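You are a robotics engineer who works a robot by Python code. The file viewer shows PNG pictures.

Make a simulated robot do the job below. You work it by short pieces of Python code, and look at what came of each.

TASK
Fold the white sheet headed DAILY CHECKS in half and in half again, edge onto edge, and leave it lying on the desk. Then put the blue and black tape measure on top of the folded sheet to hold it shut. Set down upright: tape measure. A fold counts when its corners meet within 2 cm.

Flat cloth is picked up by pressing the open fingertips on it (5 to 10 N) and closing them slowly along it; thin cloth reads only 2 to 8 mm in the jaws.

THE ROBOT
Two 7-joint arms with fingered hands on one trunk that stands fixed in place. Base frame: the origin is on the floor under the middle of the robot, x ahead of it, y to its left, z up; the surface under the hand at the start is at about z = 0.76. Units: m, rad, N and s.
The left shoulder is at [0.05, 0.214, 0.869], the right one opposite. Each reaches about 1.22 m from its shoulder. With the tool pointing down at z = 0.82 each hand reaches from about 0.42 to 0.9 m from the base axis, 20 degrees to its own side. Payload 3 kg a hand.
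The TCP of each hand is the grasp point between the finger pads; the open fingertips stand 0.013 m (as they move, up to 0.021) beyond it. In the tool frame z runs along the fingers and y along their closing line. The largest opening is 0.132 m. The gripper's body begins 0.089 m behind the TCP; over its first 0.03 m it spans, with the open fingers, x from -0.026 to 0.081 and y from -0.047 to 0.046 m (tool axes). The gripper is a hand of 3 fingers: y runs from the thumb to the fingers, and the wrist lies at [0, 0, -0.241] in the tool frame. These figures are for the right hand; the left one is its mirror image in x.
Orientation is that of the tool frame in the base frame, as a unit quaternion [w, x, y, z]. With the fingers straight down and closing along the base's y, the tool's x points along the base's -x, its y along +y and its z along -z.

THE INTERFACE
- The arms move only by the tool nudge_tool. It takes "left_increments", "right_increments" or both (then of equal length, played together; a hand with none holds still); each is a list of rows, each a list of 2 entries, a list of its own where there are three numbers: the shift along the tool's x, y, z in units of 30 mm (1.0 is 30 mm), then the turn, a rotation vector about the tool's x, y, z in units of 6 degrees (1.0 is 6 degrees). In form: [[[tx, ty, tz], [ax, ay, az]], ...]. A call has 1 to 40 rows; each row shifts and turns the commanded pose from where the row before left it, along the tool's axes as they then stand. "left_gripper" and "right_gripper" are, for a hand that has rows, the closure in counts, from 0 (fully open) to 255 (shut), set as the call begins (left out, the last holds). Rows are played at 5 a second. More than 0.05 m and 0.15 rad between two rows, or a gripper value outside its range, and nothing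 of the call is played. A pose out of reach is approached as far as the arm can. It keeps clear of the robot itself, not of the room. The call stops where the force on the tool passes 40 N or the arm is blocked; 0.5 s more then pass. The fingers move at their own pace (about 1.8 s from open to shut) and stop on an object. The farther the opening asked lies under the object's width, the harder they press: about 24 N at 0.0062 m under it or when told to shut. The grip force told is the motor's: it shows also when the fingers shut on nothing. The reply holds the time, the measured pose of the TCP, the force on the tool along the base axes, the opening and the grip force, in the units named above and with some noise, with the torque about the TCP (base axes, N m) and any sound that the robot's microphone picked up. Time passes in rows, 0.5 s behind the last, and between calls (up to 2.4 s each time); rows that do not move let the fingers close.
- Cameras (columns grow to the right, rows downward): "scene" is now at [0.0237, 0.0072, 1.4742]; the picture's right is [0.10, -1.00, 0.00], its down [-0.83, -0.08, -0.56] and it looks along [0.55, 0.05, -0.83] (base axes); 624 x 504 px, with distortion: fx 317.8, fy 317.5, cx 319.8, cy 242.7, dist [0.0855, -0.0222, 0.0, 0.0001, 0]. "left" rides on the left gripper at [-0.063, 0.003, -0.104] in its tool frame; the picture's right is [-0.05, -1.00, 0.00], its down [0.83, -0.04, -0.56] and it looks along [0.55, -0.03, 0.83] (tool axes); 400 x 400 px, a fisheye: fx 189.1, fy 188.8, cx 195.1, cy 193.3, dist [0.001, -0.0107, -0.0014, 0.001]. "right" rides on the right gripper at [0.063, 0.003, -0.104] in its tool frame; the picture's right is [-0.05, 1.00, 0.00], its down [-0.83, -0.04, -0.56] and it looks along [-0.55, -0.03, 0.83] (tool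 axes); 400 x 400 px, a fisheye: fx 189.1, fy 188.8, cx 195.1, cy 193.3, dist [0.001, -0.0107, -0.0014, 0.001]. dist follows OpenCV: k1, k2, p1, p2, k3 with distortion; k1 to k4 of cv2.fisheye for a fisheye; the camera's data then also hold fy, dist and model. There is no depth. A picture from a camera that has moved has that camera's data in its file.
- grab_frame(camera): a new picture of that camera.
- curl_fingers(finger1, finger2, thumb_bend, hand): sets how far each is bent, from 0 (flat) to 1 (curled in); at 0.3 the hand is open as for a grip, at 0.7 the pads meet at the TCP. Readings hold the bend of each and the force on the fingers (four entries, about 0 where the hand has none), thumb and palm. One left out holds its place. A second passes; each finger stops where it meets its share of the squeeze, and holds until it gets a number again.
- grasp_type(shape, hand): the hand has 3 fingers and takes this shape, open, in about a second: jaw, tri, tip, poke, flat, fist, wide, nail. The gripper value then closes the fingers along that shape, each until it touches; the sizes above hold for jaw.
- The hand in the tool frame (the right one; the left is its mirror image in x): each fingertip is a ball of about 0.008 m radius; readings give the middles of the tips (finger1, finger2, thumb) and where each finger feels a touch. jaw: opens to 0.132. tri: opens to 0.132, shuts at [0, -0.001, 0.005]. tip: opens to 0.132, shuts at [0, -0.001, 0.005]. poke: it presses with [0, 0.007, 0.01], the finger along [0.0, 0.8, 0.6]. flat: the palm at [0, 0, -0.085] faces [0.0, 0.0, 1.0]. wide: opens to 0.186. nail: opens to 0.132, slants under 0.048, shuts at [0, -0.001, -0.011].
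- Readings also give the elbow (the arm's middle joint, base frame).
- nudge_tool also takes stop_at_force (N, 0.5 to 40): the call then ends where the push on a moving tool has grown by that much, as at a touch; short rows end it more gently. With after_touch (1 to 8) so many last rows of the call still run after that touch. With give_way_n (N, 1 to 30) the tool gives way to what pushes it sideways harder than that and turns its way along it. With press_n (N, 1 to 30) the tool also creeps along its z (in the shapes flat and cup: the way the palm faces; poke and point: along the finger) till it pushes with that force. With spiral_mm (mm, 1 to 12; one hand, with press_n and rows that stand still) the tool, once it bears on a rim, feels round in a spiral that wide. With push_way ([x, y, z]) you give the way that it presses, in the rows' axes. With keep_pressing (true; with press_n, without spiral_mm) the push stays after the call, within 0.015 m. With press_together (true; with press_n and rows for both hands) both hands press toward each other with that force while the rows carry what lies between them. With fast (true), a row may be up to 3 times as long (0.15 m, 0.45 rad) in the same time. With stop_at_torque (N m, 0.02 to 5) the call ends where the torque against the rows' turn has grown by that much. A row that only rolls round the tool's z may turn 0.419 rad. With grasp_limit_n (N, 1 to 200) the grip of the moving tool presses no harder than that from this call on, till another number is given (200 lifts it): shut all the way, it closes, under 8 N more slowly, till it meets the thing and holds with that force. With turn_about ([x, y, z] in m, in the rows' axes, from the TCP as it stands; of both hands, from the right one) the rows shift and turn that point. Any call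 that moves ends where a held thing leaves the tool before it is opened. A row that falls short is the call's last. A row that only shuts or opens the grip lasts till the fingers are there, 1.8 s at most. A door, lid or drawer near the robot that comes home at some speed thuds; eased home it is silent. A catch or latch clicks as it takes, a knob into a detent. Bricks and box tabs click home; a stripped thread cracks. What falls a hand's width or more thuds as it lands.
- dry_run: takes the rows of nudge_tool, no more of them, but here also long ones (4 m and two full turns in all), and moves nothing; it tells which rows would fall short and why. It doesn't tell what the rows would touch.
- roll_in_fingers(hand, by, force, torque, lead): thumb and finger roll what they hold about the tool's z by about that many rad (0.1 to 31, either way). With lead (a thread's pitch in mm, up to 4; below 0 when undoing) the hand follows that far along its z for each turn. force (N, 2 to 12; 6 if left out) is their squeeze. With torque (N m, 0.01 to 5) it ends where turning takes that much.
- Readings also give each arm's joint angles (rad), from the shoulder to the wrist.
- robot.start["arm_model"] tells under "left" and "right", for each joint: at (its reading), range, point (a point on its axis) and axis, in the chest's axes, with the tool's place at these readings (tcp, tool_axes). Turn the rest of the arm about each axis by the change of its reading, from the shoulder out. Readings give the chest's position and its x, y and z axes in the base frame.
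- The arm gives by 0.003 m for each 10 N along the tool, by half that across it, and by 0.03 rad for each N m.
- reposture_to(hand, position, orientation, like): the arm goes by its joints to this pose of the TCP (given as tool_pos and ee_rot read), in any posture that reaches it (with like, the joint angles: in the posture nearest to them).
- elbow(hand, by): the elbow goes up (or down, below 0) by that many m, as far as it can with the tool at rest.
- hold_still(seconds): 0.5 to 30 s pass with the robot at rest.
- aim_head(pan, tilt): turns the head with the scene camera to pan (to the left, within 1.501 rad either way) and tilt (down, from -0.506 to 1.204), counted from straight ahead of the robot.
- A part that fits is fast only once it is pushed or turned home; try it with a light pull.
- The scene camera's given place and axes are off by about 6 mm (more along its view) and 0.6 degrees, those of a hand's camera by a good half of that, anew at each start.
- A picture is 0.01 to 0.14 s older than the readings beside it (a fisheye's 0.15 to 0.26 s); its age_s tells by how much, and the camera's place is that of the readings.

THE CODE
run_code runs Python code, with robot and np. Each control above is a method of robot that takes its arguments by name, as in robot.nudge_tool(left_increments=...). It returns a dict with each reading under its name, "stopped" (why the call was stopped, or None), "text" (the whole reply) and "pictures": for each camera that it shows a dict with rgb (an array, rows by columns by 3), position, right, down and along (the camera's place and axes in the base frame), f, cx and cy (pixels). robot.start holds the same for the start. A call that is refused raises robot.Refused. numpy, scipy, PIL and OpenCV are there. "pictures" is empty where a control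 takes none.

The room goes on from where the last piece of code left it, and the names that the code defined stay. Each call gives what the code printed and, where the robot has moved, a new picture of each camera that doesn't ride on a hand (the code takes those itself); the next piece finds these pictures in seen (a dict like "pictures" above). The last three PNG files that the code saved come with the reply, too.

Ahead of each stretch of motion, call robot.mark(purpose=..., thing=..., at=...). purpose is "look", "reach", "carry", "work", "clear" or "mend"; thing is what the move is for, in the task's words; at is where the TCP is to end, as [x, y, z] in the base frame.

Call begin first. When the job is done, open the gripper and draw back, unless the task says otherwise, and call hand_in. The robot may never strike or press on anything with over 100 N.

Request:
begin()

```text
The code runs in /workdir/runs/start0.
t: 0.0
left_tool_pos: [0.7079, 0.1829, 1.0216]
left_ee_rot: [0.001, 0.04, 0.999, 0.0]
left_wrist_force: [1.0, 0.3, 0.3]
left_wrist_torque: [-0.02, 0.02, 0.02]
left_grip_width: 0.132
left_grasp_force: 0.0
left_shape: jaw
left_bend: [0.3, 0.3, 0.3]
left_finger forces: [0.0, 0.0, 0.1, 0.0, 0.1, 0.1]
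left_fingertips: [[-0.0121, 0.0736, 0.0051], [0.0114, 0.0742, 0.0048], [0.0001, -0.0749, 0.0041]]
left_joint angles: [-0.024, 0.248, -0.016, 0.192, 0.023, 0.543, 1.536]
left_elbow: [0.4587, 0.1935, 1.3574]
right_tool_pos: [0.4552, -0.278, 1.0374]
right_ee_rot: [0.0, 0.04, 0.999, 0.001]
right_wrist_force: [-0.6, 0.5, -0.8]
right_wrist_torque: [0.01, -0.02, 0.04]
right_grip_width: 0.1319
right_grasp_force: 0.0
right_shape: jaw
right_bend: [0.3, 0.3, 0.3]
right_finger forces: [0.1, 0.0, 0.0, 0.1, 0.0, 0.1]
right_fingertips: [[0.0126, 0.074, 0.0053], [-0.0124, 0.074, 0.0057], [0.0003, -0.0756, 0.0042]]
right_joint angles: [0.223, 0.017, -0.077, 0.466, 0.164, 0.41, -1.761]
right_elbow: [0.2459, -0.2175, 1.4484]
chest position: [-0.0008, -0.0004, 0.954]
chest axes: [[1.0, 0.0004, 0.0], [-0.0004, 1.0, 0.0], [0.0, 0.0, 1.0]]
head pan, tilt: [0.096, 0.981]
at 0 s; pictures: scene
```

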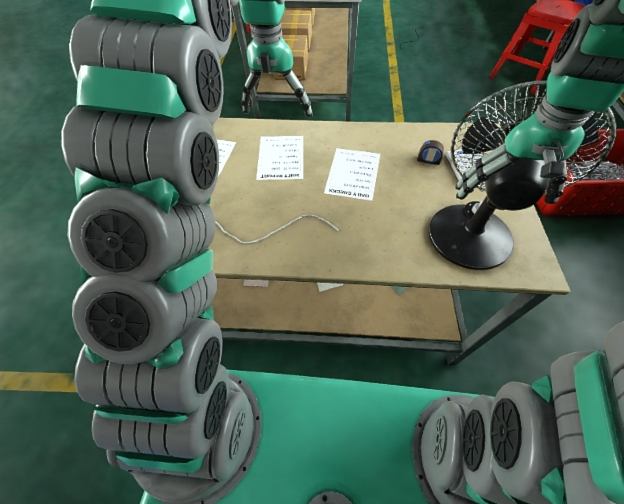

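```python
import numpy as np, cv2, os
from PIL import Image
print(robot.start.keys())
print(robot.start['arm_model'])
P={}
for c in ['scene','left','right']:
    r=robot.grab_frame(camera=c)
    p=r['pictures'][c]
    P[c]=p
    print(c,{k:v for k,v in p.items() if k!='rgb'})
im=Image.fromarray(P['scene']['rgb'])
im.crop((200,100,600,310)).resize((1600,840),Image.LANCZOS).save('s.png')
Image.fromarray(P['left']['rgb']).resize((1000,1000),Image.LANCZOS).save('l.png')
Image.fromarray(P['right']['rgb']).resize((1000,1000),Image.LANCZOS).save('r.png')
```

```text
dict_keys(['stopped', 'text', 't', 'left_tool_pos', 'left_ee_rot', 'left_wrist_force', 'left_wrist_torque', 'left_grip_width', 'left_grasp_force', 'left_shape', 'left_bend', 'left_finger forces', 'left_fingertips', 'left_joint angles', 'left_elbow', 'right_tool_pos', 'right_ee_rot', 'right_wrist_force', 'right_wrist_torque', 'right_grip_width', 'right_grasp_force', 'right_shape', 'right_bend', 'right_finger forces', 'right_fingertips', 'right_joint angles', 'right_elbow', 'chest position', 'chest axes', 'head pan, tilt', 'pictures', 'arm_model'])
{'left': {'at': [-0.02356, 0.24819, -0.01553, 0.19234, 0.02286, 0.54245, 1.53554], 'range': [[-2.46091, 2.46091], [-0.41888, 0.64577], [-0.62832, 0.62832], [-0.29671, 0.64577], [-2.86234, 2.86234], [-0.68068, 0.68068], [-3.00197, 3.00197]], 'point': [[0.05, 0.2137, -0.085], [0.1047, 0.2125, 0.1401], [0.2073, 0.2089, 0.2515], [0.4612, 0.1941, 0.403], [0.5368, 0.1906, 0.4072], [0.7081, 0.1827, 0.3106], [0.7081, 0.1827, 0.2506]], 'axis': [[0.0, 0.0, 1.0], [0.0709, 2.9992, 0.0], [-1.4703, 0.0348, 1.3554], [0.1784, 3.995, 0.0911], [-0.9974, 0.0458, -0.0563], [0.1377, 2.9968, 0.0001], [0.0001, 0.0, 1.0]], 'slides': [False, False, False, False, False, False, False], 'tcp': [0.708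, 0.1827, 0.0693], 'tool_axes': [[-0.9967, 0.0811, 0.0001], [0.0811, 0.9967, 0.0], [-0.0001, 0.0, -1.0]]}, 'right': {'at': [0.22323, 0.01658, -0.07697, 0.46618, 0.16389, 0.41015, -1.76034], 'range': [[-2.46091, 2.46091], [-0.41888, 0.64577], [-0.62832, 0.62832], [-0.29671, 0.64577], [-2.86234, 2.86234], [-0.68068, 0.68068], [-3.00197, 3.00197]], 'point': [[0.05, -0.2138, -0.085], [0.0537, -0.2146, 0.1515], [0.0623, -0.2106, 0.3026], [0.244, -0.2201, 0.4931], [0.3128, -0.2392, 0.4678], [0.4547, -0.2785, 0.3248], [0.4547, -0.2784, 0.2648]], 'axis': [[0.0, 0.0, -1.0], [0.664, 2.9256, 0.0], [1.948, -0.4421, -0.0996], [0.8452, 3.8615, -0.6119], [0.9084, -0.2517, -0.3339], [0.8019, 2.8908, 0.0023], [0.0, 0.0008, -1.0]], 'slides': [False, False, False, False, False, False, False], 'tcp': [0.4548, -0.2783, 0.0834], 'tool_axes': [[-0.9967, 0.081, 0.0], [0.081, 0.9967, 0.0008], [0.0, 0.0008, -1.0]]}}
scene {'position': array([0.0237, 0.0072, 1.4742]), 'right': array([ 0.0966, -0.9953,  0.    ]), 'down': array([-0.8275, -0.0803, -0.5556]), 'along': array([ 0.553 ,  0.0537, -0.8314]), 'f': 317.8, 'cx': 319.8, 'cy': 242.7, 'fy': 317.5, 'dist': array([ 0.0855, -0.0222,  0.    ,  0.0001,  0.    ]), 'model': 'radial', 'age_s': 0.052}
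left {'position': array([0.7702, 0.1818, 1.1255]), 'right': array([-0.0284, -0.9996, -0.0011]), 'down': array([-0.8303,  0.0229,  0.5569]), 'along': array([-0.5566,  0.0168, -0.8306]), 'f': 189.1, 'cx': 195.1, 'cy': 193.3, 'fy': 188.8, 'dist': array([ 0.001 , -0.0107, -0.0014,  0.001 ]), 'model': 'fisheye', 'age_s': 0.236}
right {'position': array([ 0.3925, -0.2703,  1.1394]), 'right': array([0.1314, 0.9913, 0.0011]), 'down': array([ 0.8245, -0.1099,  0.555 ]), 'along': array([ 0.5503, -0.072 , -0.8319]), 'f': 189.1, 'cx': 195.1, 'cy': 193.3, 'fy': 188.8, 'dist': array([ 0.001 , -0.0107, -0.0014,  0.001 ]), 'model': 'fisheye', 'age_s': 0.211}
at 0 s; pictures: s.png, l.png, r.png
```

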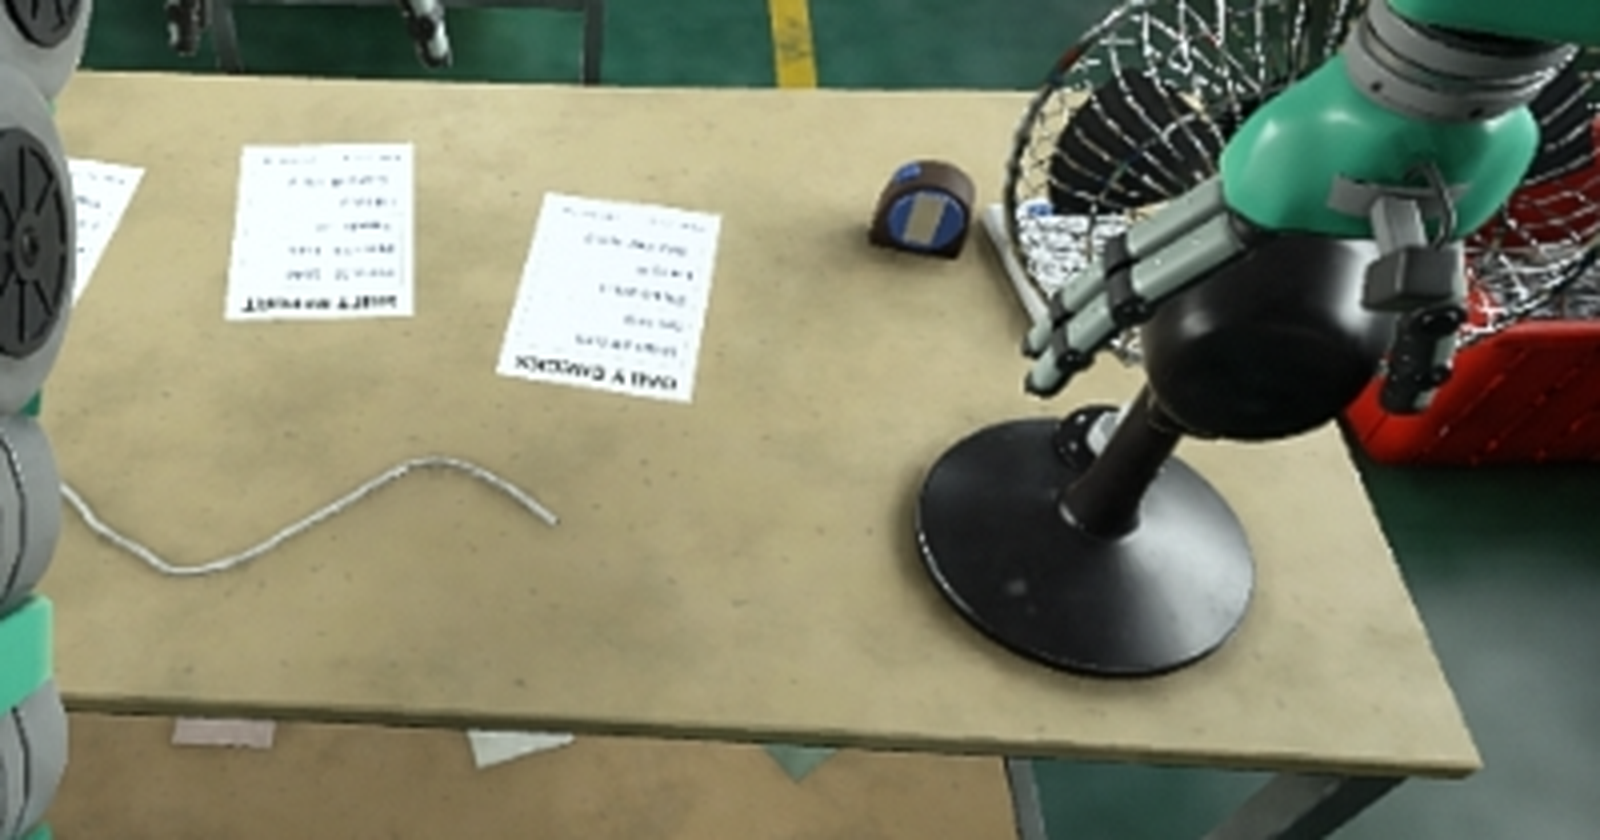

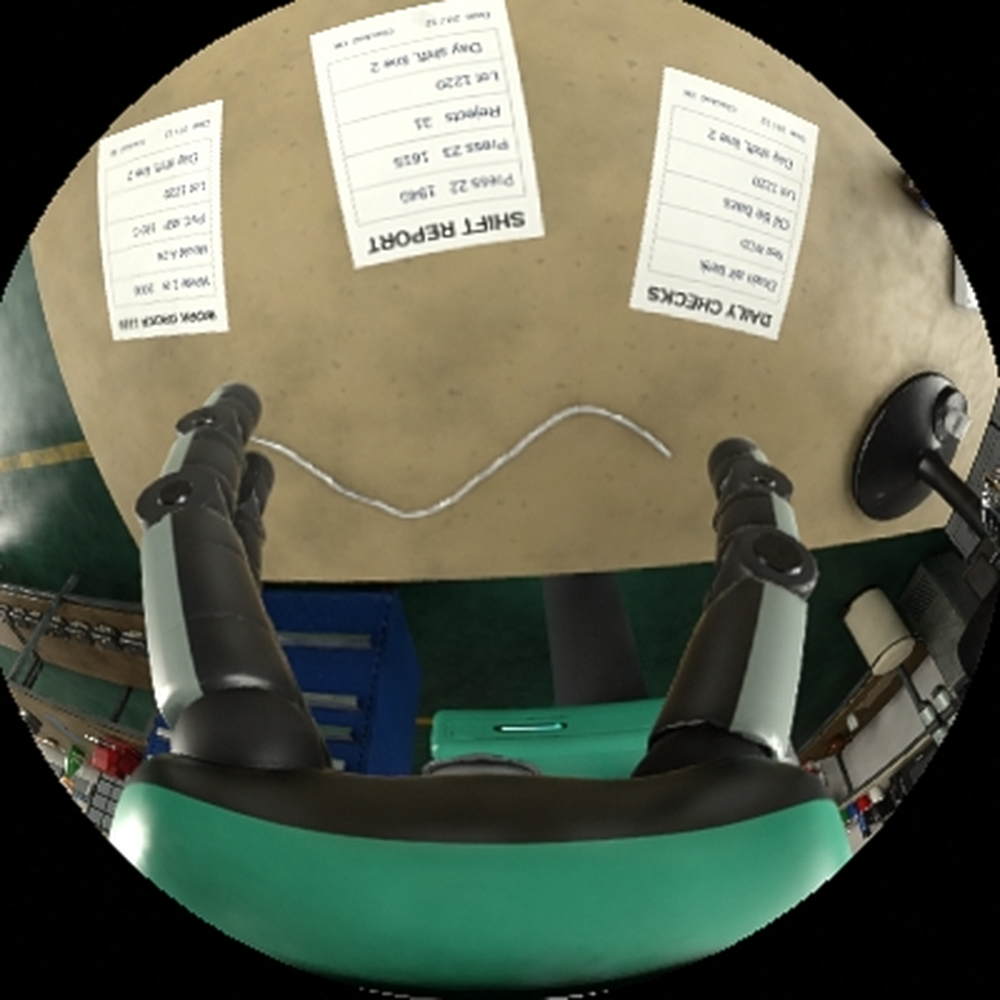

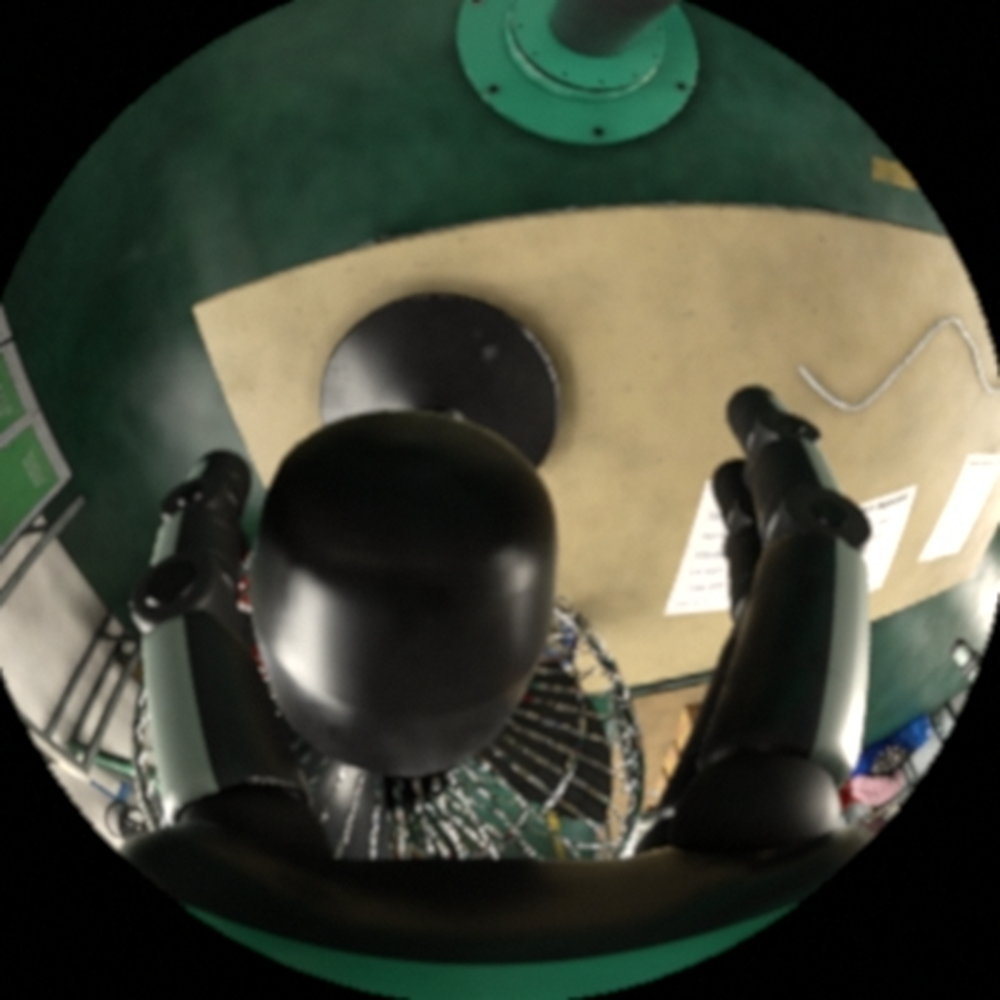

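```python
from scipy.spatial.transform import Rotation as Rot
def ray(p,u,v):
    K=np.array([[p['f'],0,p['cx']],[0,p['fy'],p['cy']],[0,0,1.]])
    pt=np.array([[[u,v]]],float)
    if p['model']=='fisheye':
        xd=(u-p['cx'])/p['f']; yd=(v-p['cy'])/p['fy']; td=np.hypot(xd,yd); k=p['dist']; t=td
        for _ in range(30):
            f=t*(1+k[0]*t**2+k[1]*t**4+k[2]*t**6+k[3]*t**8)-td
            df=1+3*k[0]*t**2+5*k[1]*t**4+7*k[2]*t**6+9*k[3]*t**8
            t-=f/df
        s=np.sin(t)/max(td,1e-9); d=np.array([xd*s,yd*s,np.cos(t)])
    else:
        x,y=cv2.undistortPoints(pt,K,np.array(p['dist']))[0,0]; d=np.array([x,y,1.])
    w=d[0]*np.array(p['right'])+d[1]*np.array(p['down'])+d[2]*np.array(p['along'])
    return w/np.linalg.norm(w)
def onz(p,u,v,z=0.76):
    d=ray(p,u,v); o=np.array(p['position']); return o+d*(z-o[2])/d[2]
def proj(p,X):
    X=np.atleast_2d(np.array(X,float))-np.array(p['position'])
    c=np.stack([X@np.array(p['right']),X@np.array(p['down']),X@np.array(p['along'])],1)
    k=p['dist']
    if p['model']=='fisheye':
        r=np.hypot(c[:,0],c[:,1]); t=np.arctan2(r,c[:,2]); td=t*(1+k[0]*t**2+k[1]*t**4+k[2]*t**6+k[3]*t**8)
        x=c[:,0]/np.maximum(r,1e-9)*td; y=c[:,1]/np.maximum(r,1e-9)*td
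    else:
        x=c[:,0]/c[:,2]; y=c[:,1]/c[:,2]; r2=x*x+y*y; f=1+k[0]*r2+k[1]*r2**2+k[4]*r2**3
        x,y=x*f+2*k[2]*x*y+k[3]*(r2+2*x*x), y*f+k[2]*(r2+2*y*y)+2*k[3]*x*y
    return np.stack([x*p['f']+p['cx'],y*p['fy']+p['cy']],1)
def tri(obs):
    A=np.zeros((3,3));b=np.zeros(3)
    for p,u,v in obs:
        d=ray(p,u,v);M=np.eye(3)-np.outer(d,d);A+=M;b+=M@np.array(p['position'])
    X=np.linalg.solve(A,b)
    res=[np.linalg.norm(np.cross(X-np.array(p['position']),ray(p,u,v))) for p,u,v in obs]
    return X,np.round(res,4)
def ortho(p,x0,x1,y0,y1,z=0.76,s=2000):
    # top-down: rows x decreasing, cols y decreasing
    xs=np.arange(x1,x0,-1/s); ys=np.arange(y1,y0,-1/s)
    XX,YY=np.meshgrid(xs,ys,indexing='ij')
    uv=proj(p,np.stack([XX.ravel(),YY.ravel(),np.full(XX.size,z)],1)).astype(np.float32)
    im=cv2.remap(p['rgb'],uv[:,0].reshape(XX.shape),uv[:,1].reshape(XX.shape),cv2.INTER_CUBIC)
    im=np.ascontiguousarray(im)
    for x in np.arange(np.ceil(x0/0.05)*0.05,x1,0.05):
        r=int((x1-x)*s); cv2.line(im,(0,r),(12,r),(255,0,0),1); cv2.putText(im,'%.2f'%x,(14,r+4),0,0.45,(255,0,0),1)
        for y in np.arange(np.ceil(y0/0.05)*0.05,y1,0.05):
            c=int((y1-y)*s); cv2.drawMarker(im,(c,r),(255,0,0),cv2.MARKER_CROSS,7,1)
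    for y in np.arange(np.ceil(y0/0.05)*0.05,y1,0.05):
        c=int((y1-y)*s); cv2.putText(im,'%.2f'%y,(c-18,14),0,0.45,(255,0,0),1)
    return im
def save(a,n): Image.fromarray(a).save(n)
def crop(p,box,k,n):
    Image.fromarray(p['rgb']).crop(box).resize(((box[2]-box[0])*k,(box[3]-box[1])*k),Image.BICUBIC).save(n)
sc=[(200+547/4-.5,100+193/4-.5),(200+722/4-.5,100+214/4-.5),(200+691/4-.5,100+402/4-.5),(200+497/4-.5,100+373/4-.5)]
lf=[(667/2.5-.5,67/2.5-.5),(819/2.5-.5,126/2.5-.5),(777/2.5-.5,340/2.5-.5),(630/2.5-.5,307/2.5-.5)]
for a,b in zip(sc,lf):
    print(onz(P['scene'],*a).round(4),onz(P['left'],*b).round(4),tri([(P['scene'],*a),(P['left'],*b)]))
save(ortho(P['scene'],0.25,0.9,-0.55,0.45,s=1400),'o1.png')
save(ortho(P['left'],0.25,0.9,-0.55,0.45,s=1400),'o2.png')
```

```text
[0.8848 0.0355 0.76  ] [0.8956 0.0463 0.76  ] (array([0.9025284 , 0.03798687, 0.74354203]), array([0.0023, 0.0023]))
[ 0.8719 -0.1097  0.76  ] [ 0.88   -0.0977  0.76  ] (array([ 0.88531807, -0.11028195,  0.74663821]), array([0.0021, 0.0021]))
[ 0.665  -0.0864  0.76  ] [ 0.6735 -0.0719  0.76  ] (array([ 0.67167899, -0.08425286,  0.74893833]), array([0.0041, 0.0041]))
[0.6803 0.059  0.76  ] [0.6918 0.0726 0.76  ] (array([0.69014032, 0.06413804, 0.74675534]), array([0.0046, 0.0046]))
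at 0 s; pictures: o1.png, o2.png
```

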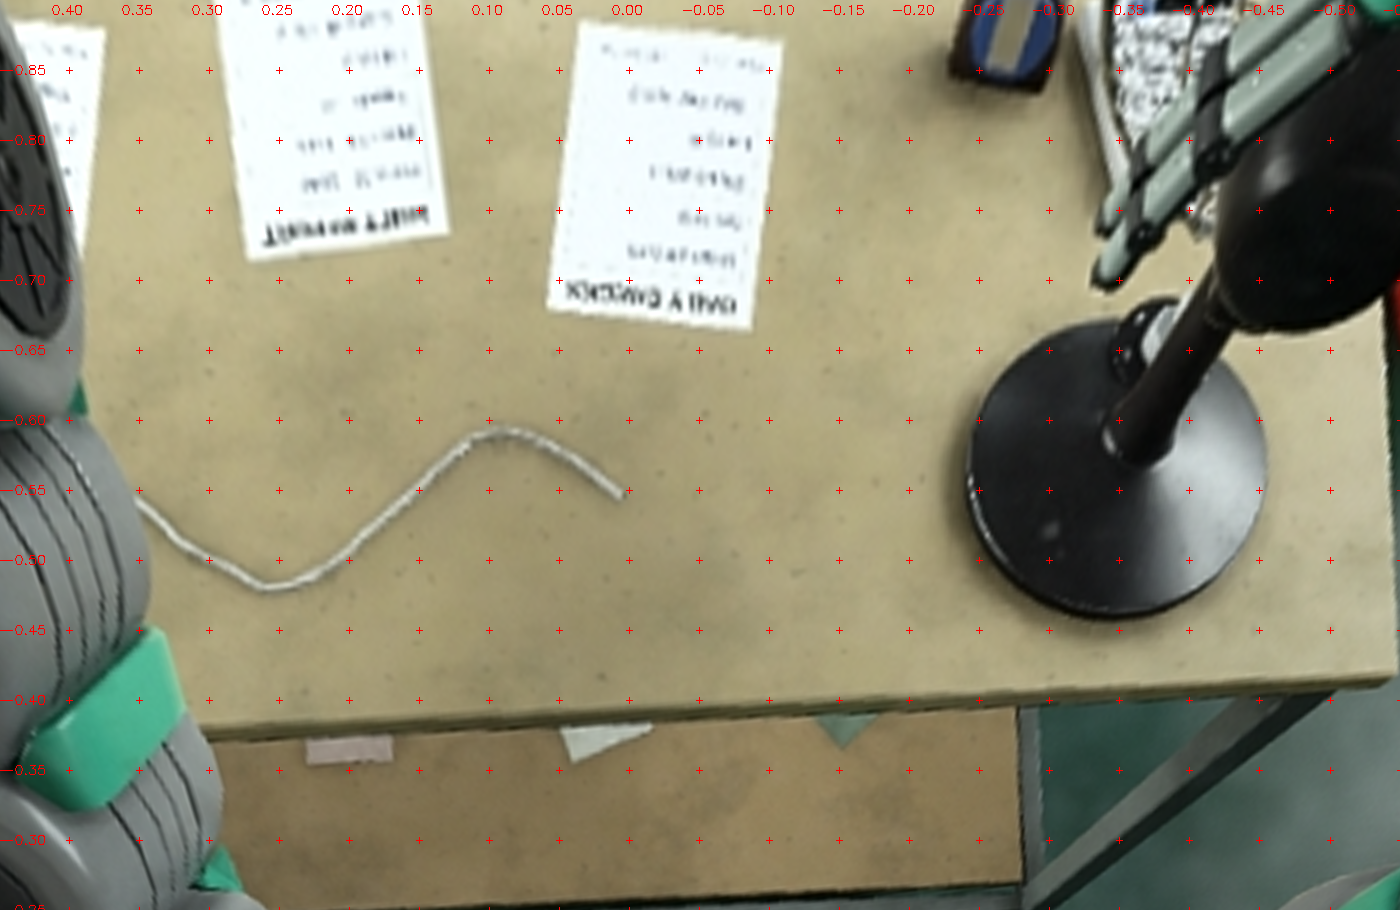

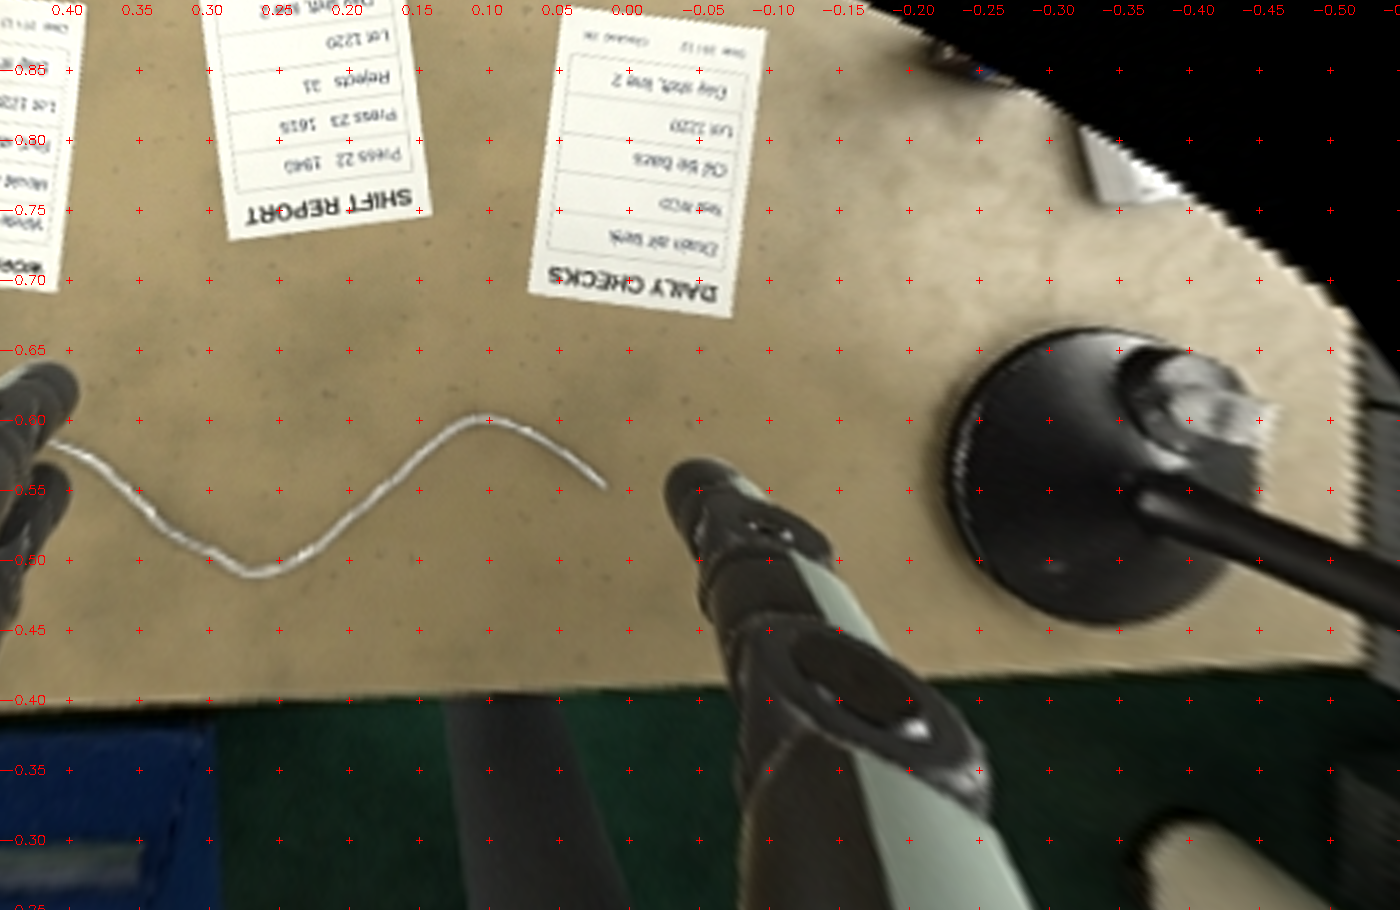

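```python
def avg(cam,n=6):
    ps=[robot.grab_frame(camera=cam)['pictures'][cam] for _ in range(n)]
    p=dict(ps[-1]); p['rgb']=np.mean([q['rgb'].astype(float) for q in ps],0).round().astype(np.uint8); return p
for c in P: P[c]=avg(c)
P0=dict(P)
crop(P['scene'],(400,50,624,280),5,'s.png')
crop(P['right'],(20,100,300,380),4,'r.png')
crop(P['scene'],(405,128,460,178),16,'t.png')
r=robot.grab_frame(camera='left'); print(r.get('t'), r['text'][:300])
```

```text
None taken
at 0 s; pictures: s.png, r.png, t.png
```

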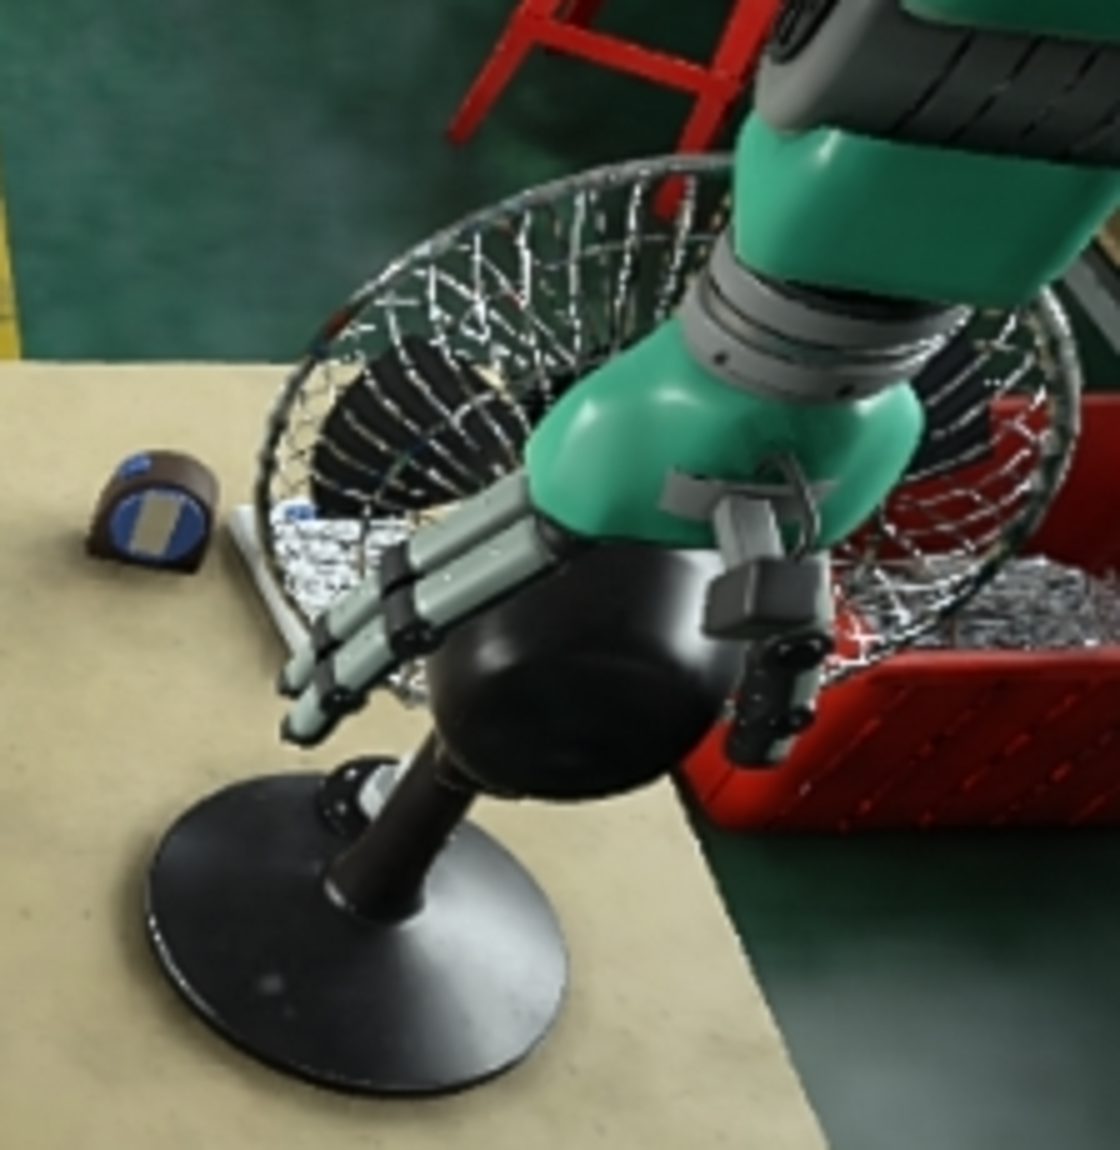

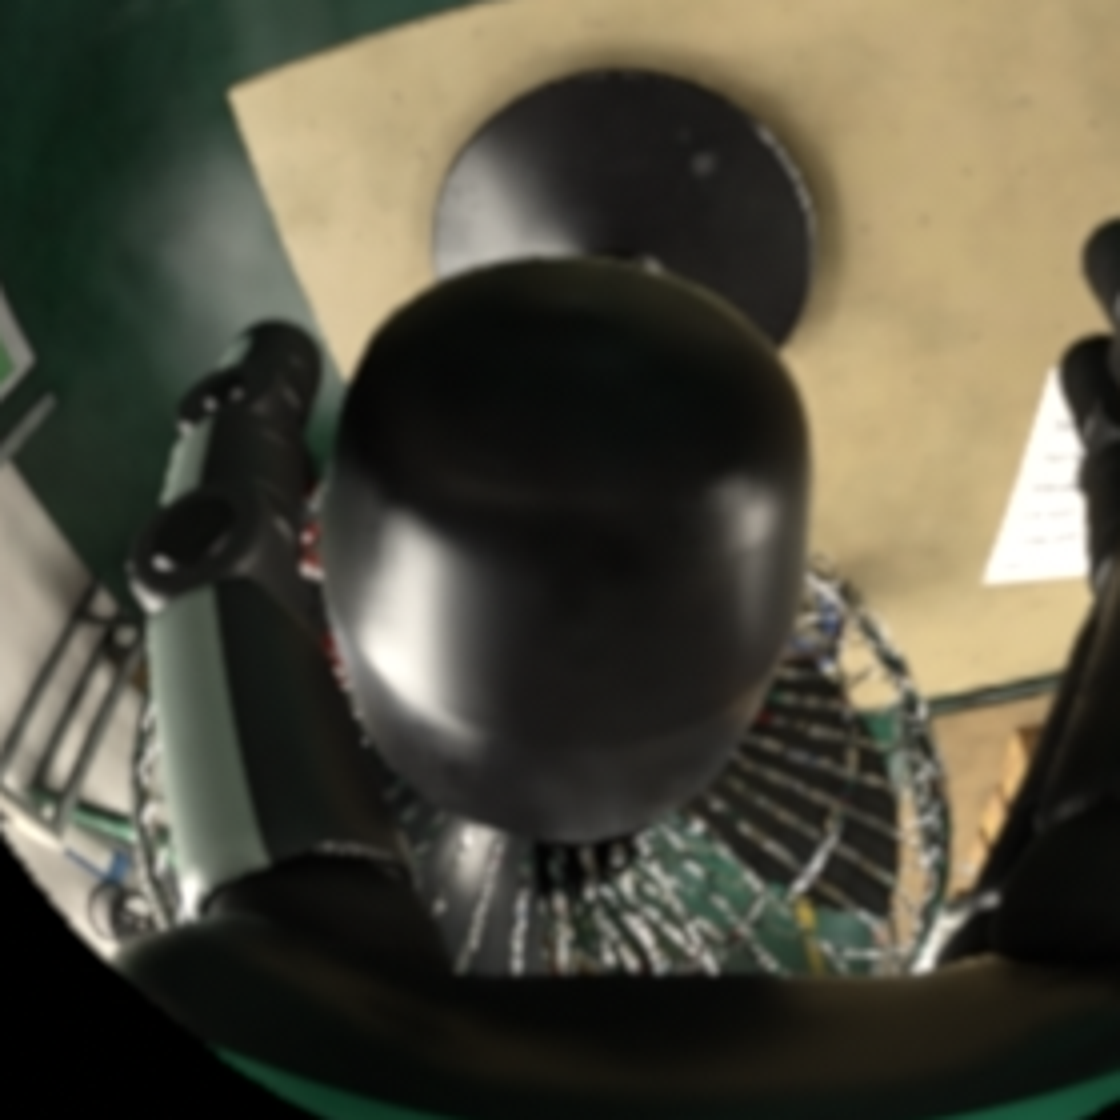

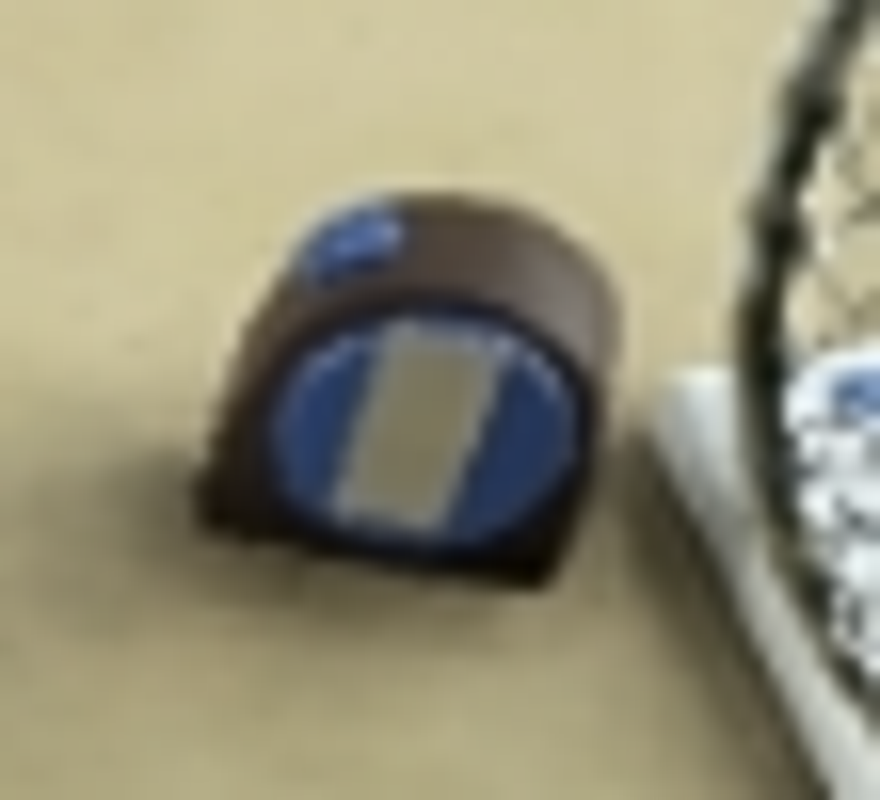

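```python
from scipy.optimize import least_squares
ring_s=[(300,640),(270,560),(262,480),(280,400),(335,325),(420,250),(520,197),(620,168),(700,158),(1050,295),(1073,370),(1065,460),(1020,545),(940,620),(860,665)]
ring_s=[(400+u/5-.5,50+v/5-.5) for u,v in ring_s]
ring_r=[(830,580),(880,650),(920,730),(940,810),(935,890),(140,780),(145,850),(150,700)]
ring_r=[(20+u/4-.5,100+v/4-.5) for u,v in ring_r]
def ringpts(x,n=720):
    c=x[:3];R=x[3];yaw=x[4];pit=x[5]
    nrm=np.array([np.cos(yaw)*np.cos(pit),np.sin(yaw)*np.cos(pit),np.sin(pit)])
    a=np.cross([0,0,1],nrm);a/=np.linalg.norm(a);b=np.cross(nrm,a)
    t=np.linspace(0,2*np.pi,n);return c+R*(np.outer(np.cos(t),a)+np.outer(np.sin(t),b))
def res(x):
    X=ringpts(x,3000);o=[]
    for p,pts in((P['scene'],ring_s),(P['right'],ring_r)):
        uv=proj(p,X)
        o+=[np.min(np.linalg.norm(uv-np.array(q),axis=1)) for q in pts]
    return np.array(o)
s=least_squares(res,[0.62,-0.37,1.0,0.14,-0.2,0],diff_step=1e-3);print(s.x.round(3),s.fun.round(1)); FAN=s.x
X=ringpts(FAN);print(X.min(0),X.max(0), X[np.argmax(X[:,1])])
print('motor',tri([(P['scene'],400+590/5,50+670/5),(P['right'],20+565/4,100+540/4)]))
for uv in [(205,525),(548,588)]: print('tape base',onz(P['scene'],405+uv[0]/16-.5,128+uv[1]/16-.5,0.752))
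for uv in [(200+60/4,100+72/4),(200+1030/4,100+90/4)]: print('far edge',onz(P['scene'],*uv,0.752))
AM=robot.start['arm_model']; CH=np.array(robot.start['chest position'])
def fk(h,q,full=False):
    m=AM[h];R=np.eye(3);t=np.zeros(3);pts=[]
    for i in range(7):
        p=R@np.array(m['point'][i])+t; a=R@np.array(m['axis'][i]); pts.append(p+CH)
        Ri=Rot.from_rotvec(a*(q[i]-m['at'][i])).as_matrix()
        R=Ri@R; t=Ri@(t-p)+p
    tcp=R@np.array(m['tcp'])+t+CH; Rt=R@np.array(m['tool_axes']).T
    return (tcp,Rt,np.array(pts)) if full else (tcp,Rt)
def ik(h,p,R,q0):
    lo,hi=np.array(AM[h]['range']).T
    f=lambda q:(lambda a:np.r_[(a[0]-p)*10,Rot.from_matrix(a[1]@R.T).as_rotvec(),0.003*(q-q0)])(fk(h,q))
    s=least_squares(f,np.clip(q0,lo+1e-4,hi-1e-4),bounds=(lo,hi));return s.x,np.linalg.norm(s.fun[:3])/10,np.linalg.norm(s.fun[3:6])
def q2R(q): return Rot.from_quat([q[1],q[2],q[3],q[0]]).as_matrix()
def R2q(R): x=Rot.from_matrix(R).as_quat(); return [x[3],x[0],x[1],x[2]]
for h in('left','right'):
    print(fk(h,robot.start[h+'_joint angles'],True))
```

```text
[ 0.596 -0.351  1.025  0.132 -0.301 -0.022] [2.  1.2 1.2 0.1 0.4 0.2 0.4 0.  0.4 0.1 0.1 0.8 1.2 0.9 0.1 0.1 1.5 0.8
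 0.9 1.7 1.1 0.6 0.8]
[ 0.55625376 -0.47711788  0.8924695 ] [ 0.63499842 -0.22404473  1.15738674] [ 0.6348779  -0.22404473  1.0237706 ]
motor (array([ 0.47015041, -0.3029327 ,  1.05334881]), array([0.0065, 0.0065]))
tape base [ 0.85611944 -0.23092165  0.752     ]
tape base [ 0.84297391 -0.29718513  0.752     ]
far edge [1.00656713 0.48249392 0.752     ]
far edge [ 1.06120303 -0.38196783  0.752     ]
(array([0.70726516, 0.18175802, 1.02397039]), array([[-9.96646595e-01,  8.17535219e-02,  1.90233341e-04],
       [ 8.17536175e-02,  9.96646442e-01,  5.53223815e-04],
       [-1.44037387e-04,  5.75030888e-04, -9.99999834e-01]]), array([[0.0492    , 0.2133    , 0.869     ],
       [0.10389947, 0.21207593, 1.0941    ],
       [0.20643438, 0.20843232, 1.2055585 ],
       [0.46022936, 0.19325626, 1.35719719],
       [0.53581713, 0.18966984, 1.361542  ],
       [0.70729513, 0.18162448, 1.26527038],
       [0.70731255, 0.18165767, 1.20527039]]))
(array([ 0.45433337, -0.27863428,  1.03704331]), array([[-9.96777783e-01,  8.00371422e-02, -8.58852814e-05],
       [ 8.00370702e-02,  9.96777748e-01,  8.47999308e-04],
       [ 8.86799244e-05,  8.41032864e-04, -9.99999957e-01]]), array([[ 0.0492    , -0.2142    ,  0.869     ],
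       [ 0.05290018, -0.21499915,  1.1055    ],
       [ 0.06168493, -0.21103927,  1.25659043],
       [ 0.24362361, -0.22053884,  1.44686251],
       [ 0.31241631, -0.2396135 ,  1.42152358],
       [ 0.45425407, -0.27884596,  1.2784433 ],
       [ 0.4542489 , -0.27874308,  1.21844331]]))
at 0 s; pictures: none, as the robot has not moved
```

```python
S=dict(robot.start)
def pose(h,r=None):
    r=r or S; return np.array(r[h+'_tool_pos']),q2R(r[h+'_ee_rot'])
def mkR(z,y):
    z=np.array(z,float);z/=np.linalg.norm(z);y=np.array(y,float);y=y-z*(y@z);y/=np.linalg.norm(y);return np.stack([np.cross(y,z),y,z],1)
def row(a,b):
    (p0,R0),(p1,R1)=a,b
    return [list(map(float,R0.T@(p1-p0)/0.03)),list(map(float,Rot.from_matrix(R0.T@R1).as_rotvec()/np.radians(6)))]
for h in('left','right'):
    for p,y in [((0.88,-0.03,0.76),(1,0,0)),((0.88,-0.03,0.76),(-1,0,0)),((0.92,-0.03,0.76),(0,1,0)),((0.78,-0.09,0.76),(0,1,0)),((0.86,-0.265,0.79),(1,0,0))]:
        R=mkR((0,0,-1),y)
        r=robot.dry_run(**{h+'_increments':[row(pose(h),(np.array(p),R))]})
        q,e1,e2=ik(h,np.array(p),R,np.array(S[h+'_joint angles']))
        print(h,p,y,r['text'][:400],'| ik',q.round(2),round(e1,3),round(e2,3))
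print(r.keys())
```

```text
left (0.88, -0.03, 0.76) (1, 0, 0) left hand would fall short: row 1 (row 1: the arm can't take that pose from this posture; short by 0.105 m and 0.401 rad; no clear posture reaches the last pose from here; it does with the tool turned by [0.0, -0.262, 0.0] rad about the base axes)
left fingertips at the last pose, as now bent (base frame): [[0.953, -0.042, 0.756], [0.953, -0.018, 0.756], [0.804, -0.03, 0.757]] | ik [-0.28  0.51 -0.   -0.06  0.    0.48  0.28] 0.019 0.396
left (0.88, -0.03, 0.76) (-1, 0, 0) left hand would fall short: row 1 (row 1: the arm can't take that pose from this posture; short by 0.106 m and 0.471 rad; no clear posture reaches the last pose from here; it does with the tool turned by [0.0, -0.262, 0.0] rad about the base axes)
left fingertips at the last pose, as now bent (base frame): [[0.805, -0.018, 0.756], [0.805, -0.042, 0.756], [0.954, -0.03, 0.757]] | ik [-0.44  0.5   0.15 -0.03  0.15  0.45  3.  ] 0.02 0.52
left (0.92, -0.03, 0.76) (0, 1, 0) left hand would fall short: row 1 (row 1: joint 6 at its end (1 is at the shoulder); short by 0.162 m and 0.035 rad; no clear posture reaches the last pose from here; it does with the tool turned by [0.0, -0.524, 0.0] rad about the base axes)
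left fingertips at the last pose, as now bent (base frame): [[0.931, 0.044, 0.756], [0.907, 0.044, 0.756], [0.919, -0.105, 0.757]] | ik [-0.27  0.52 -0.   -0.06  0.    0.42  1.84] 0.029 0.539
left (0.78, -0.09, 0.76) (0, 1, 0) every row is in reach
left fingertips at the last pose, as now bent (base frame): [[0.791, -0.016, 0.756], [0.767, -0.016, 0.756], [0.779, -0.165, 0.757]] | ik [-0.39  0.5  -0.   -0.06  0.    0.58  1.96] 0.005 0.126
left (0.86, -0.265, 0.79) (1, 0, 0) left hand would fall short: row 1 (row 1: joint 6 at its end (1 is at the shoulder); short by 0.236 m and 0.663 rad; no clear posture reaches the last pose from here; it does with the tool turned by [-0.367, -0.367, 0.0] rad about the base axes)
left fingertips at the last pose, as now bent (base frame): [[0.933, -0.277, 0.786], [0.933, -0.253, 0.786], [0.784, -0.265, 0.787]] | ik [-0.53  0.51 -0.   -0.06  0.    0.39  0.53] 0.04 0.661
right (0.88, -0.03, 0.76) (1, 0, 0) right hand would fall short: row 1 (row 1: the arm can't take that pose from this posture; short by 0.048 m and 0.122 rad; no clear posture reaches the last pose from here; it does with the tool turned by [0.192, -0.192, 0.0] rad about the base axes)
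right fingertips at the last pose, as now bent (base frame): [[0.954, -0.019, 0.754], [0.954, -0.043, 0.754], [0.805, -0.031, 0.755]] | ik [-0.18  0.45 -0.02  0.03  0.01  0.33  0.22] 0.046 0.68
right (0.88, -0.03, 0.76) (-1, 0, 0) right hand would fall short: row 1 (row 1: the arm can't take that pose from this posture; short by 0.048 m and 0.14 rad; no clear posture reaches the last pose from here; it does with the tool turned by [0.0, -0.262, 0.0] rad about the base axes)
right fingertips at the last pose, as now bent (base frame): [[0.806, -0.043, 0.754], [0.806, -0.019, 0.754], [0.955, -0.031, 0.755]] | ik [-0.18  0.45 -0.02  0.03  0.01  0.33 -2.92] 0.046 0.68
right (0.92, -0.03, 0.76) (0, 1, 0) right hand would fall short: row 1 (row 1: the arm can't take that pose from this posture; short by 0.096 m and 0.0 rad; no clear posture reaches the last pose from here; it does with the tool turned by [0.367, -0.367, 0.0] rad about the base axes)
right fingertips at the last pose, as now bent (base frame): [[0.908, 0.043, 0.754], [0.932, 0.043, 0.754], [0.92, -0.106, 0.756]] | ik [-0.17  0.46 -0.02  0.03  0.01  0.28 -1.36] 0.067 0.804
right (0.78, -0.09, 0.76) (0, 1, 0) every row is in reach
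right fingertips at the last pose, as now bent (base frame): [[0.768, -0.017, 0.754], [0.792, -0.017, 0.754], [0.78, -0.166, 0.756]] | ik [-0.13  0.43 -0.02  0.03  0.01  0.48 -1.4 ] 0.013 0.28
right (0.86, -0.265, 0.79) (1, 0, 0) every row is in reach
right fingertips at the last pose, as now bent (base frame): [[0.934, -0.254, 0.785], [0.934, -0.278, 0.785], [0.785, -0.266, 0.786]] | ik [ 0.1   0.43 -0.02  0.03  0.01  0.4  -0.06] 0.028 0.527
dict_keys(['stopped', 'text', 'every row is in reach', 'right fingertips at the last pose, as now bent (base frame)', 'pictures'])
at 0 s; pictures: scene
```

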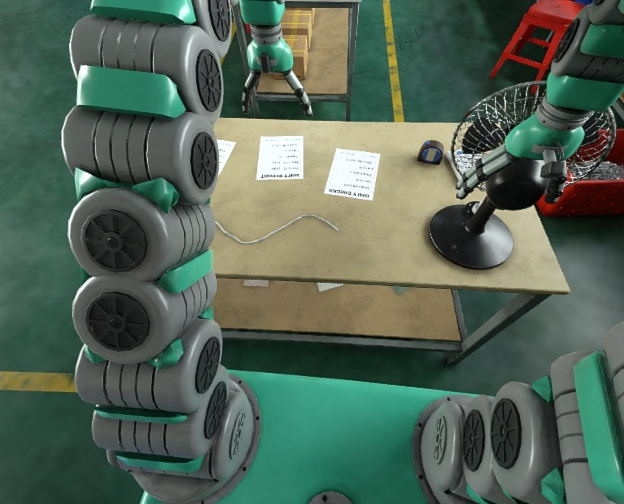

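```python
from scipy.ndimage import map_coordinates
def edgefit(p,cs,z,w=0.008,ch=2):
    # cs: approx corners (4x2) in order; fits the 4 edges in plane z
    g=p['rgb'][:,:,ch].astype(float); L=[]
    for i in range(4):
        a,b=np.array(cs[i][:2]),np.array(cs[(i+1)%4][:2]); d=(b-a)/np.linalg.norm(b-a); n=np.array([d[1],-d[0]])
        if n@(a-np.mean(np.array(cs)[:,:2],0))<0:n=-n
        pts=[]
        for t in np.linspace(.08,.92,30):
            s=np.linspace(-w,w,65); X=a+(b-a)*t+np.outer(s,n); uv=proj(p,np.c_[X,np.full(len(s),z)])
            v=map_coordinates(g,[uv[:,1],uv[:,0]],order=1); lo=v[-8:].mean(); hi=v[:40].max()
            if hi-lo<35: continue
            k=np.where(v>(hi+lo)/2)[0][-1]
            if k<len(s)-2: pts.append(X[k]+(X[k+1]-X[k])*(v[k]-(hi+lo)/2)/(v[k]-v[k+1]))
        pts=np.array(pts)
        for _ in range(3):
            m=pts.mean(0); dd=np.linalg.svd(pts-m)[2][0]; e=np.abs((pts-m)@np.array([dd[1],-dd[0]])); pts=pts[e<max(2.5*np.median(e),0.0004)]
        L.append((m,dd))
    out=[]
    for i in range(4):
        (m1,d1),(m2,d2)=L[i-1],L[i]; t=np.linalg.solve(np.c_[d1,-d2],m2-m1); out.append(m1+t[0]*d1)
    return np.array(out)
def desc(c):
    print(c.round(4).tolist(),'centre',c.mean(0).round(4),'sides',[round(float(np.linalg.norm(c[i]-c[(i+1)%4])),4) for i in range(4)],'yaw',np.degrees(np.arctan2(*((c[0]+c[1]-c[2]-c[3])[::-1]))).round(2))
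for z in(0.75,0.76):
    for cam,px in(('scene',sc),('left',lf)):
        c=edgefit(P[cam],[onz(P[cam],*a,z) for a in px],z); print(cam,z,end=' '); desc(c)
from scipy.spatial.transform import Slerp
from scipy.interpolate import CubicSpline, PchipInterpolator
def path(wps,v=0.03,w=0.11,n=None,ease=True):
    # flowing path through waypoints [(p,R)...]; v m/row and w rad/row at the peak
    ps=np.array([a[0] for a in wps]);Rs=Rot.from_matrix(np.array([a[1] for a in wps]))
    seg=[max(np.linalg.norm(ps[i+1]-ps[i])/v,(Rs[i].inv()*Rs[i+1]).magnitude()/w,1e-3) for i in range(len(ps)-1)]
    T=np.r_[0,np.cumsum(seg)]; f=PchipInterpolator(T,ps); sl=Slerp(T,Rs)
    if n is None: n=int(np.ceil(T[-1]))+(2 if ease else 0)
    k=np.arange(n)+.5; sp=np.minimum(1,np.minimum(k,n-k)/2.5) if ease else np.ones(n)
    t=np.clip(np.r_[0,np.cumsum(sp)]/sp.sum()*T[-1],0,T[-1])
    return [(f(x),sl(x).as_matrix()) for x in t]
def rows(ps): return [row(ps[i],ps[i+1]) for i in range(len(ps)-1)]
def show(r,hs=('left','right')):
    print('t',r.get('t'),'stopped',r['stopped'])
    for h in hs:
        if h+'_tool_pos' in r:
            R=q2R(r[h+'_ee_rot'])
            print(h,'p',r[h+'_tool_pos'],'z',R[:,2].round(3),'y',R[:,1].round(3),'F',r[h+'_wrist_force'],'T',r[h+'_wrist_torque'],'w',r[h+'_grip_width'],'g',r[h+'_grasp_force'],'\n   ff',r[h+'_finger forces'],'tips',r[h+'_fingertips'],'bend',r[h+'_bend'],'\n   q',r[h+'_joint angles'],'elbow',r[h+'_elbow'])
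LOG=[]
def upd(r):
    S.update({k:v for k,v in r.items() if k!='pictures'}); LOG.append({k:v for k,v in r.items() if k!='pictures'}); return r
yaw=np.radians(-6.5); U=np.array([np.cos(yaw),np.sin(yaw),0]); V=np.array([-np.sin(yaw),np.cos(yaw),0]); Z=np.array([0,0,1.])
R1=mkR(-Z,U)
pl=path([pose('left'),(np.array([0.786,-0.016,0.83]),R1)])
print(len(pl),robot.dry_run(left_increments=rows(pl))['text'])
```

```text
scene 0.75 [[0.8966, 0.0367], [0.8833, -0.1115], [0.6732, -0.0868], [0.6893, 0.0611]] centre [ 0.7856 -0.0251] sides [0.1488, 0.2115, 0.1488, 0.2087] yaw -6.72
left 0.75 [[0.8997, 0.0446], [0.882, -0.1047], [0.6708, -0.0786], [0.6886, 0.0705]] centre [ 0.7853 -0.017 ] sides [0.1503, 0.2129, 0.1501, 0.2126] yaw -7.01
scene 0.76 [[0.8845, 0.0363], [0.8714, -0.1099], [0.6643, -0.0854], [0.6801, 0.0604]] centre [ 0.7751 -0.0247] sides [0.1468, 0.2086, 0.1467, 0.2058] yaw -6.74
left 0.76 [[0.8962, 0.0483], [0.879, -0.0971], [0.6734, -0.0716], [0.6908, 0.0734]] centre [ 0.7849 -0.0118] sides [0.1463, 0.2072, 0.1461, 0.207] yaw -7.01
18 every row is in reach
left fingertips at the last pose, as now bent (base frame): [[0.857, -0.037, 0.826], [0.86, -0.013, 0.826], [0.711, -0.008, 0.828]]
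at 0 s; pictures: scene
```

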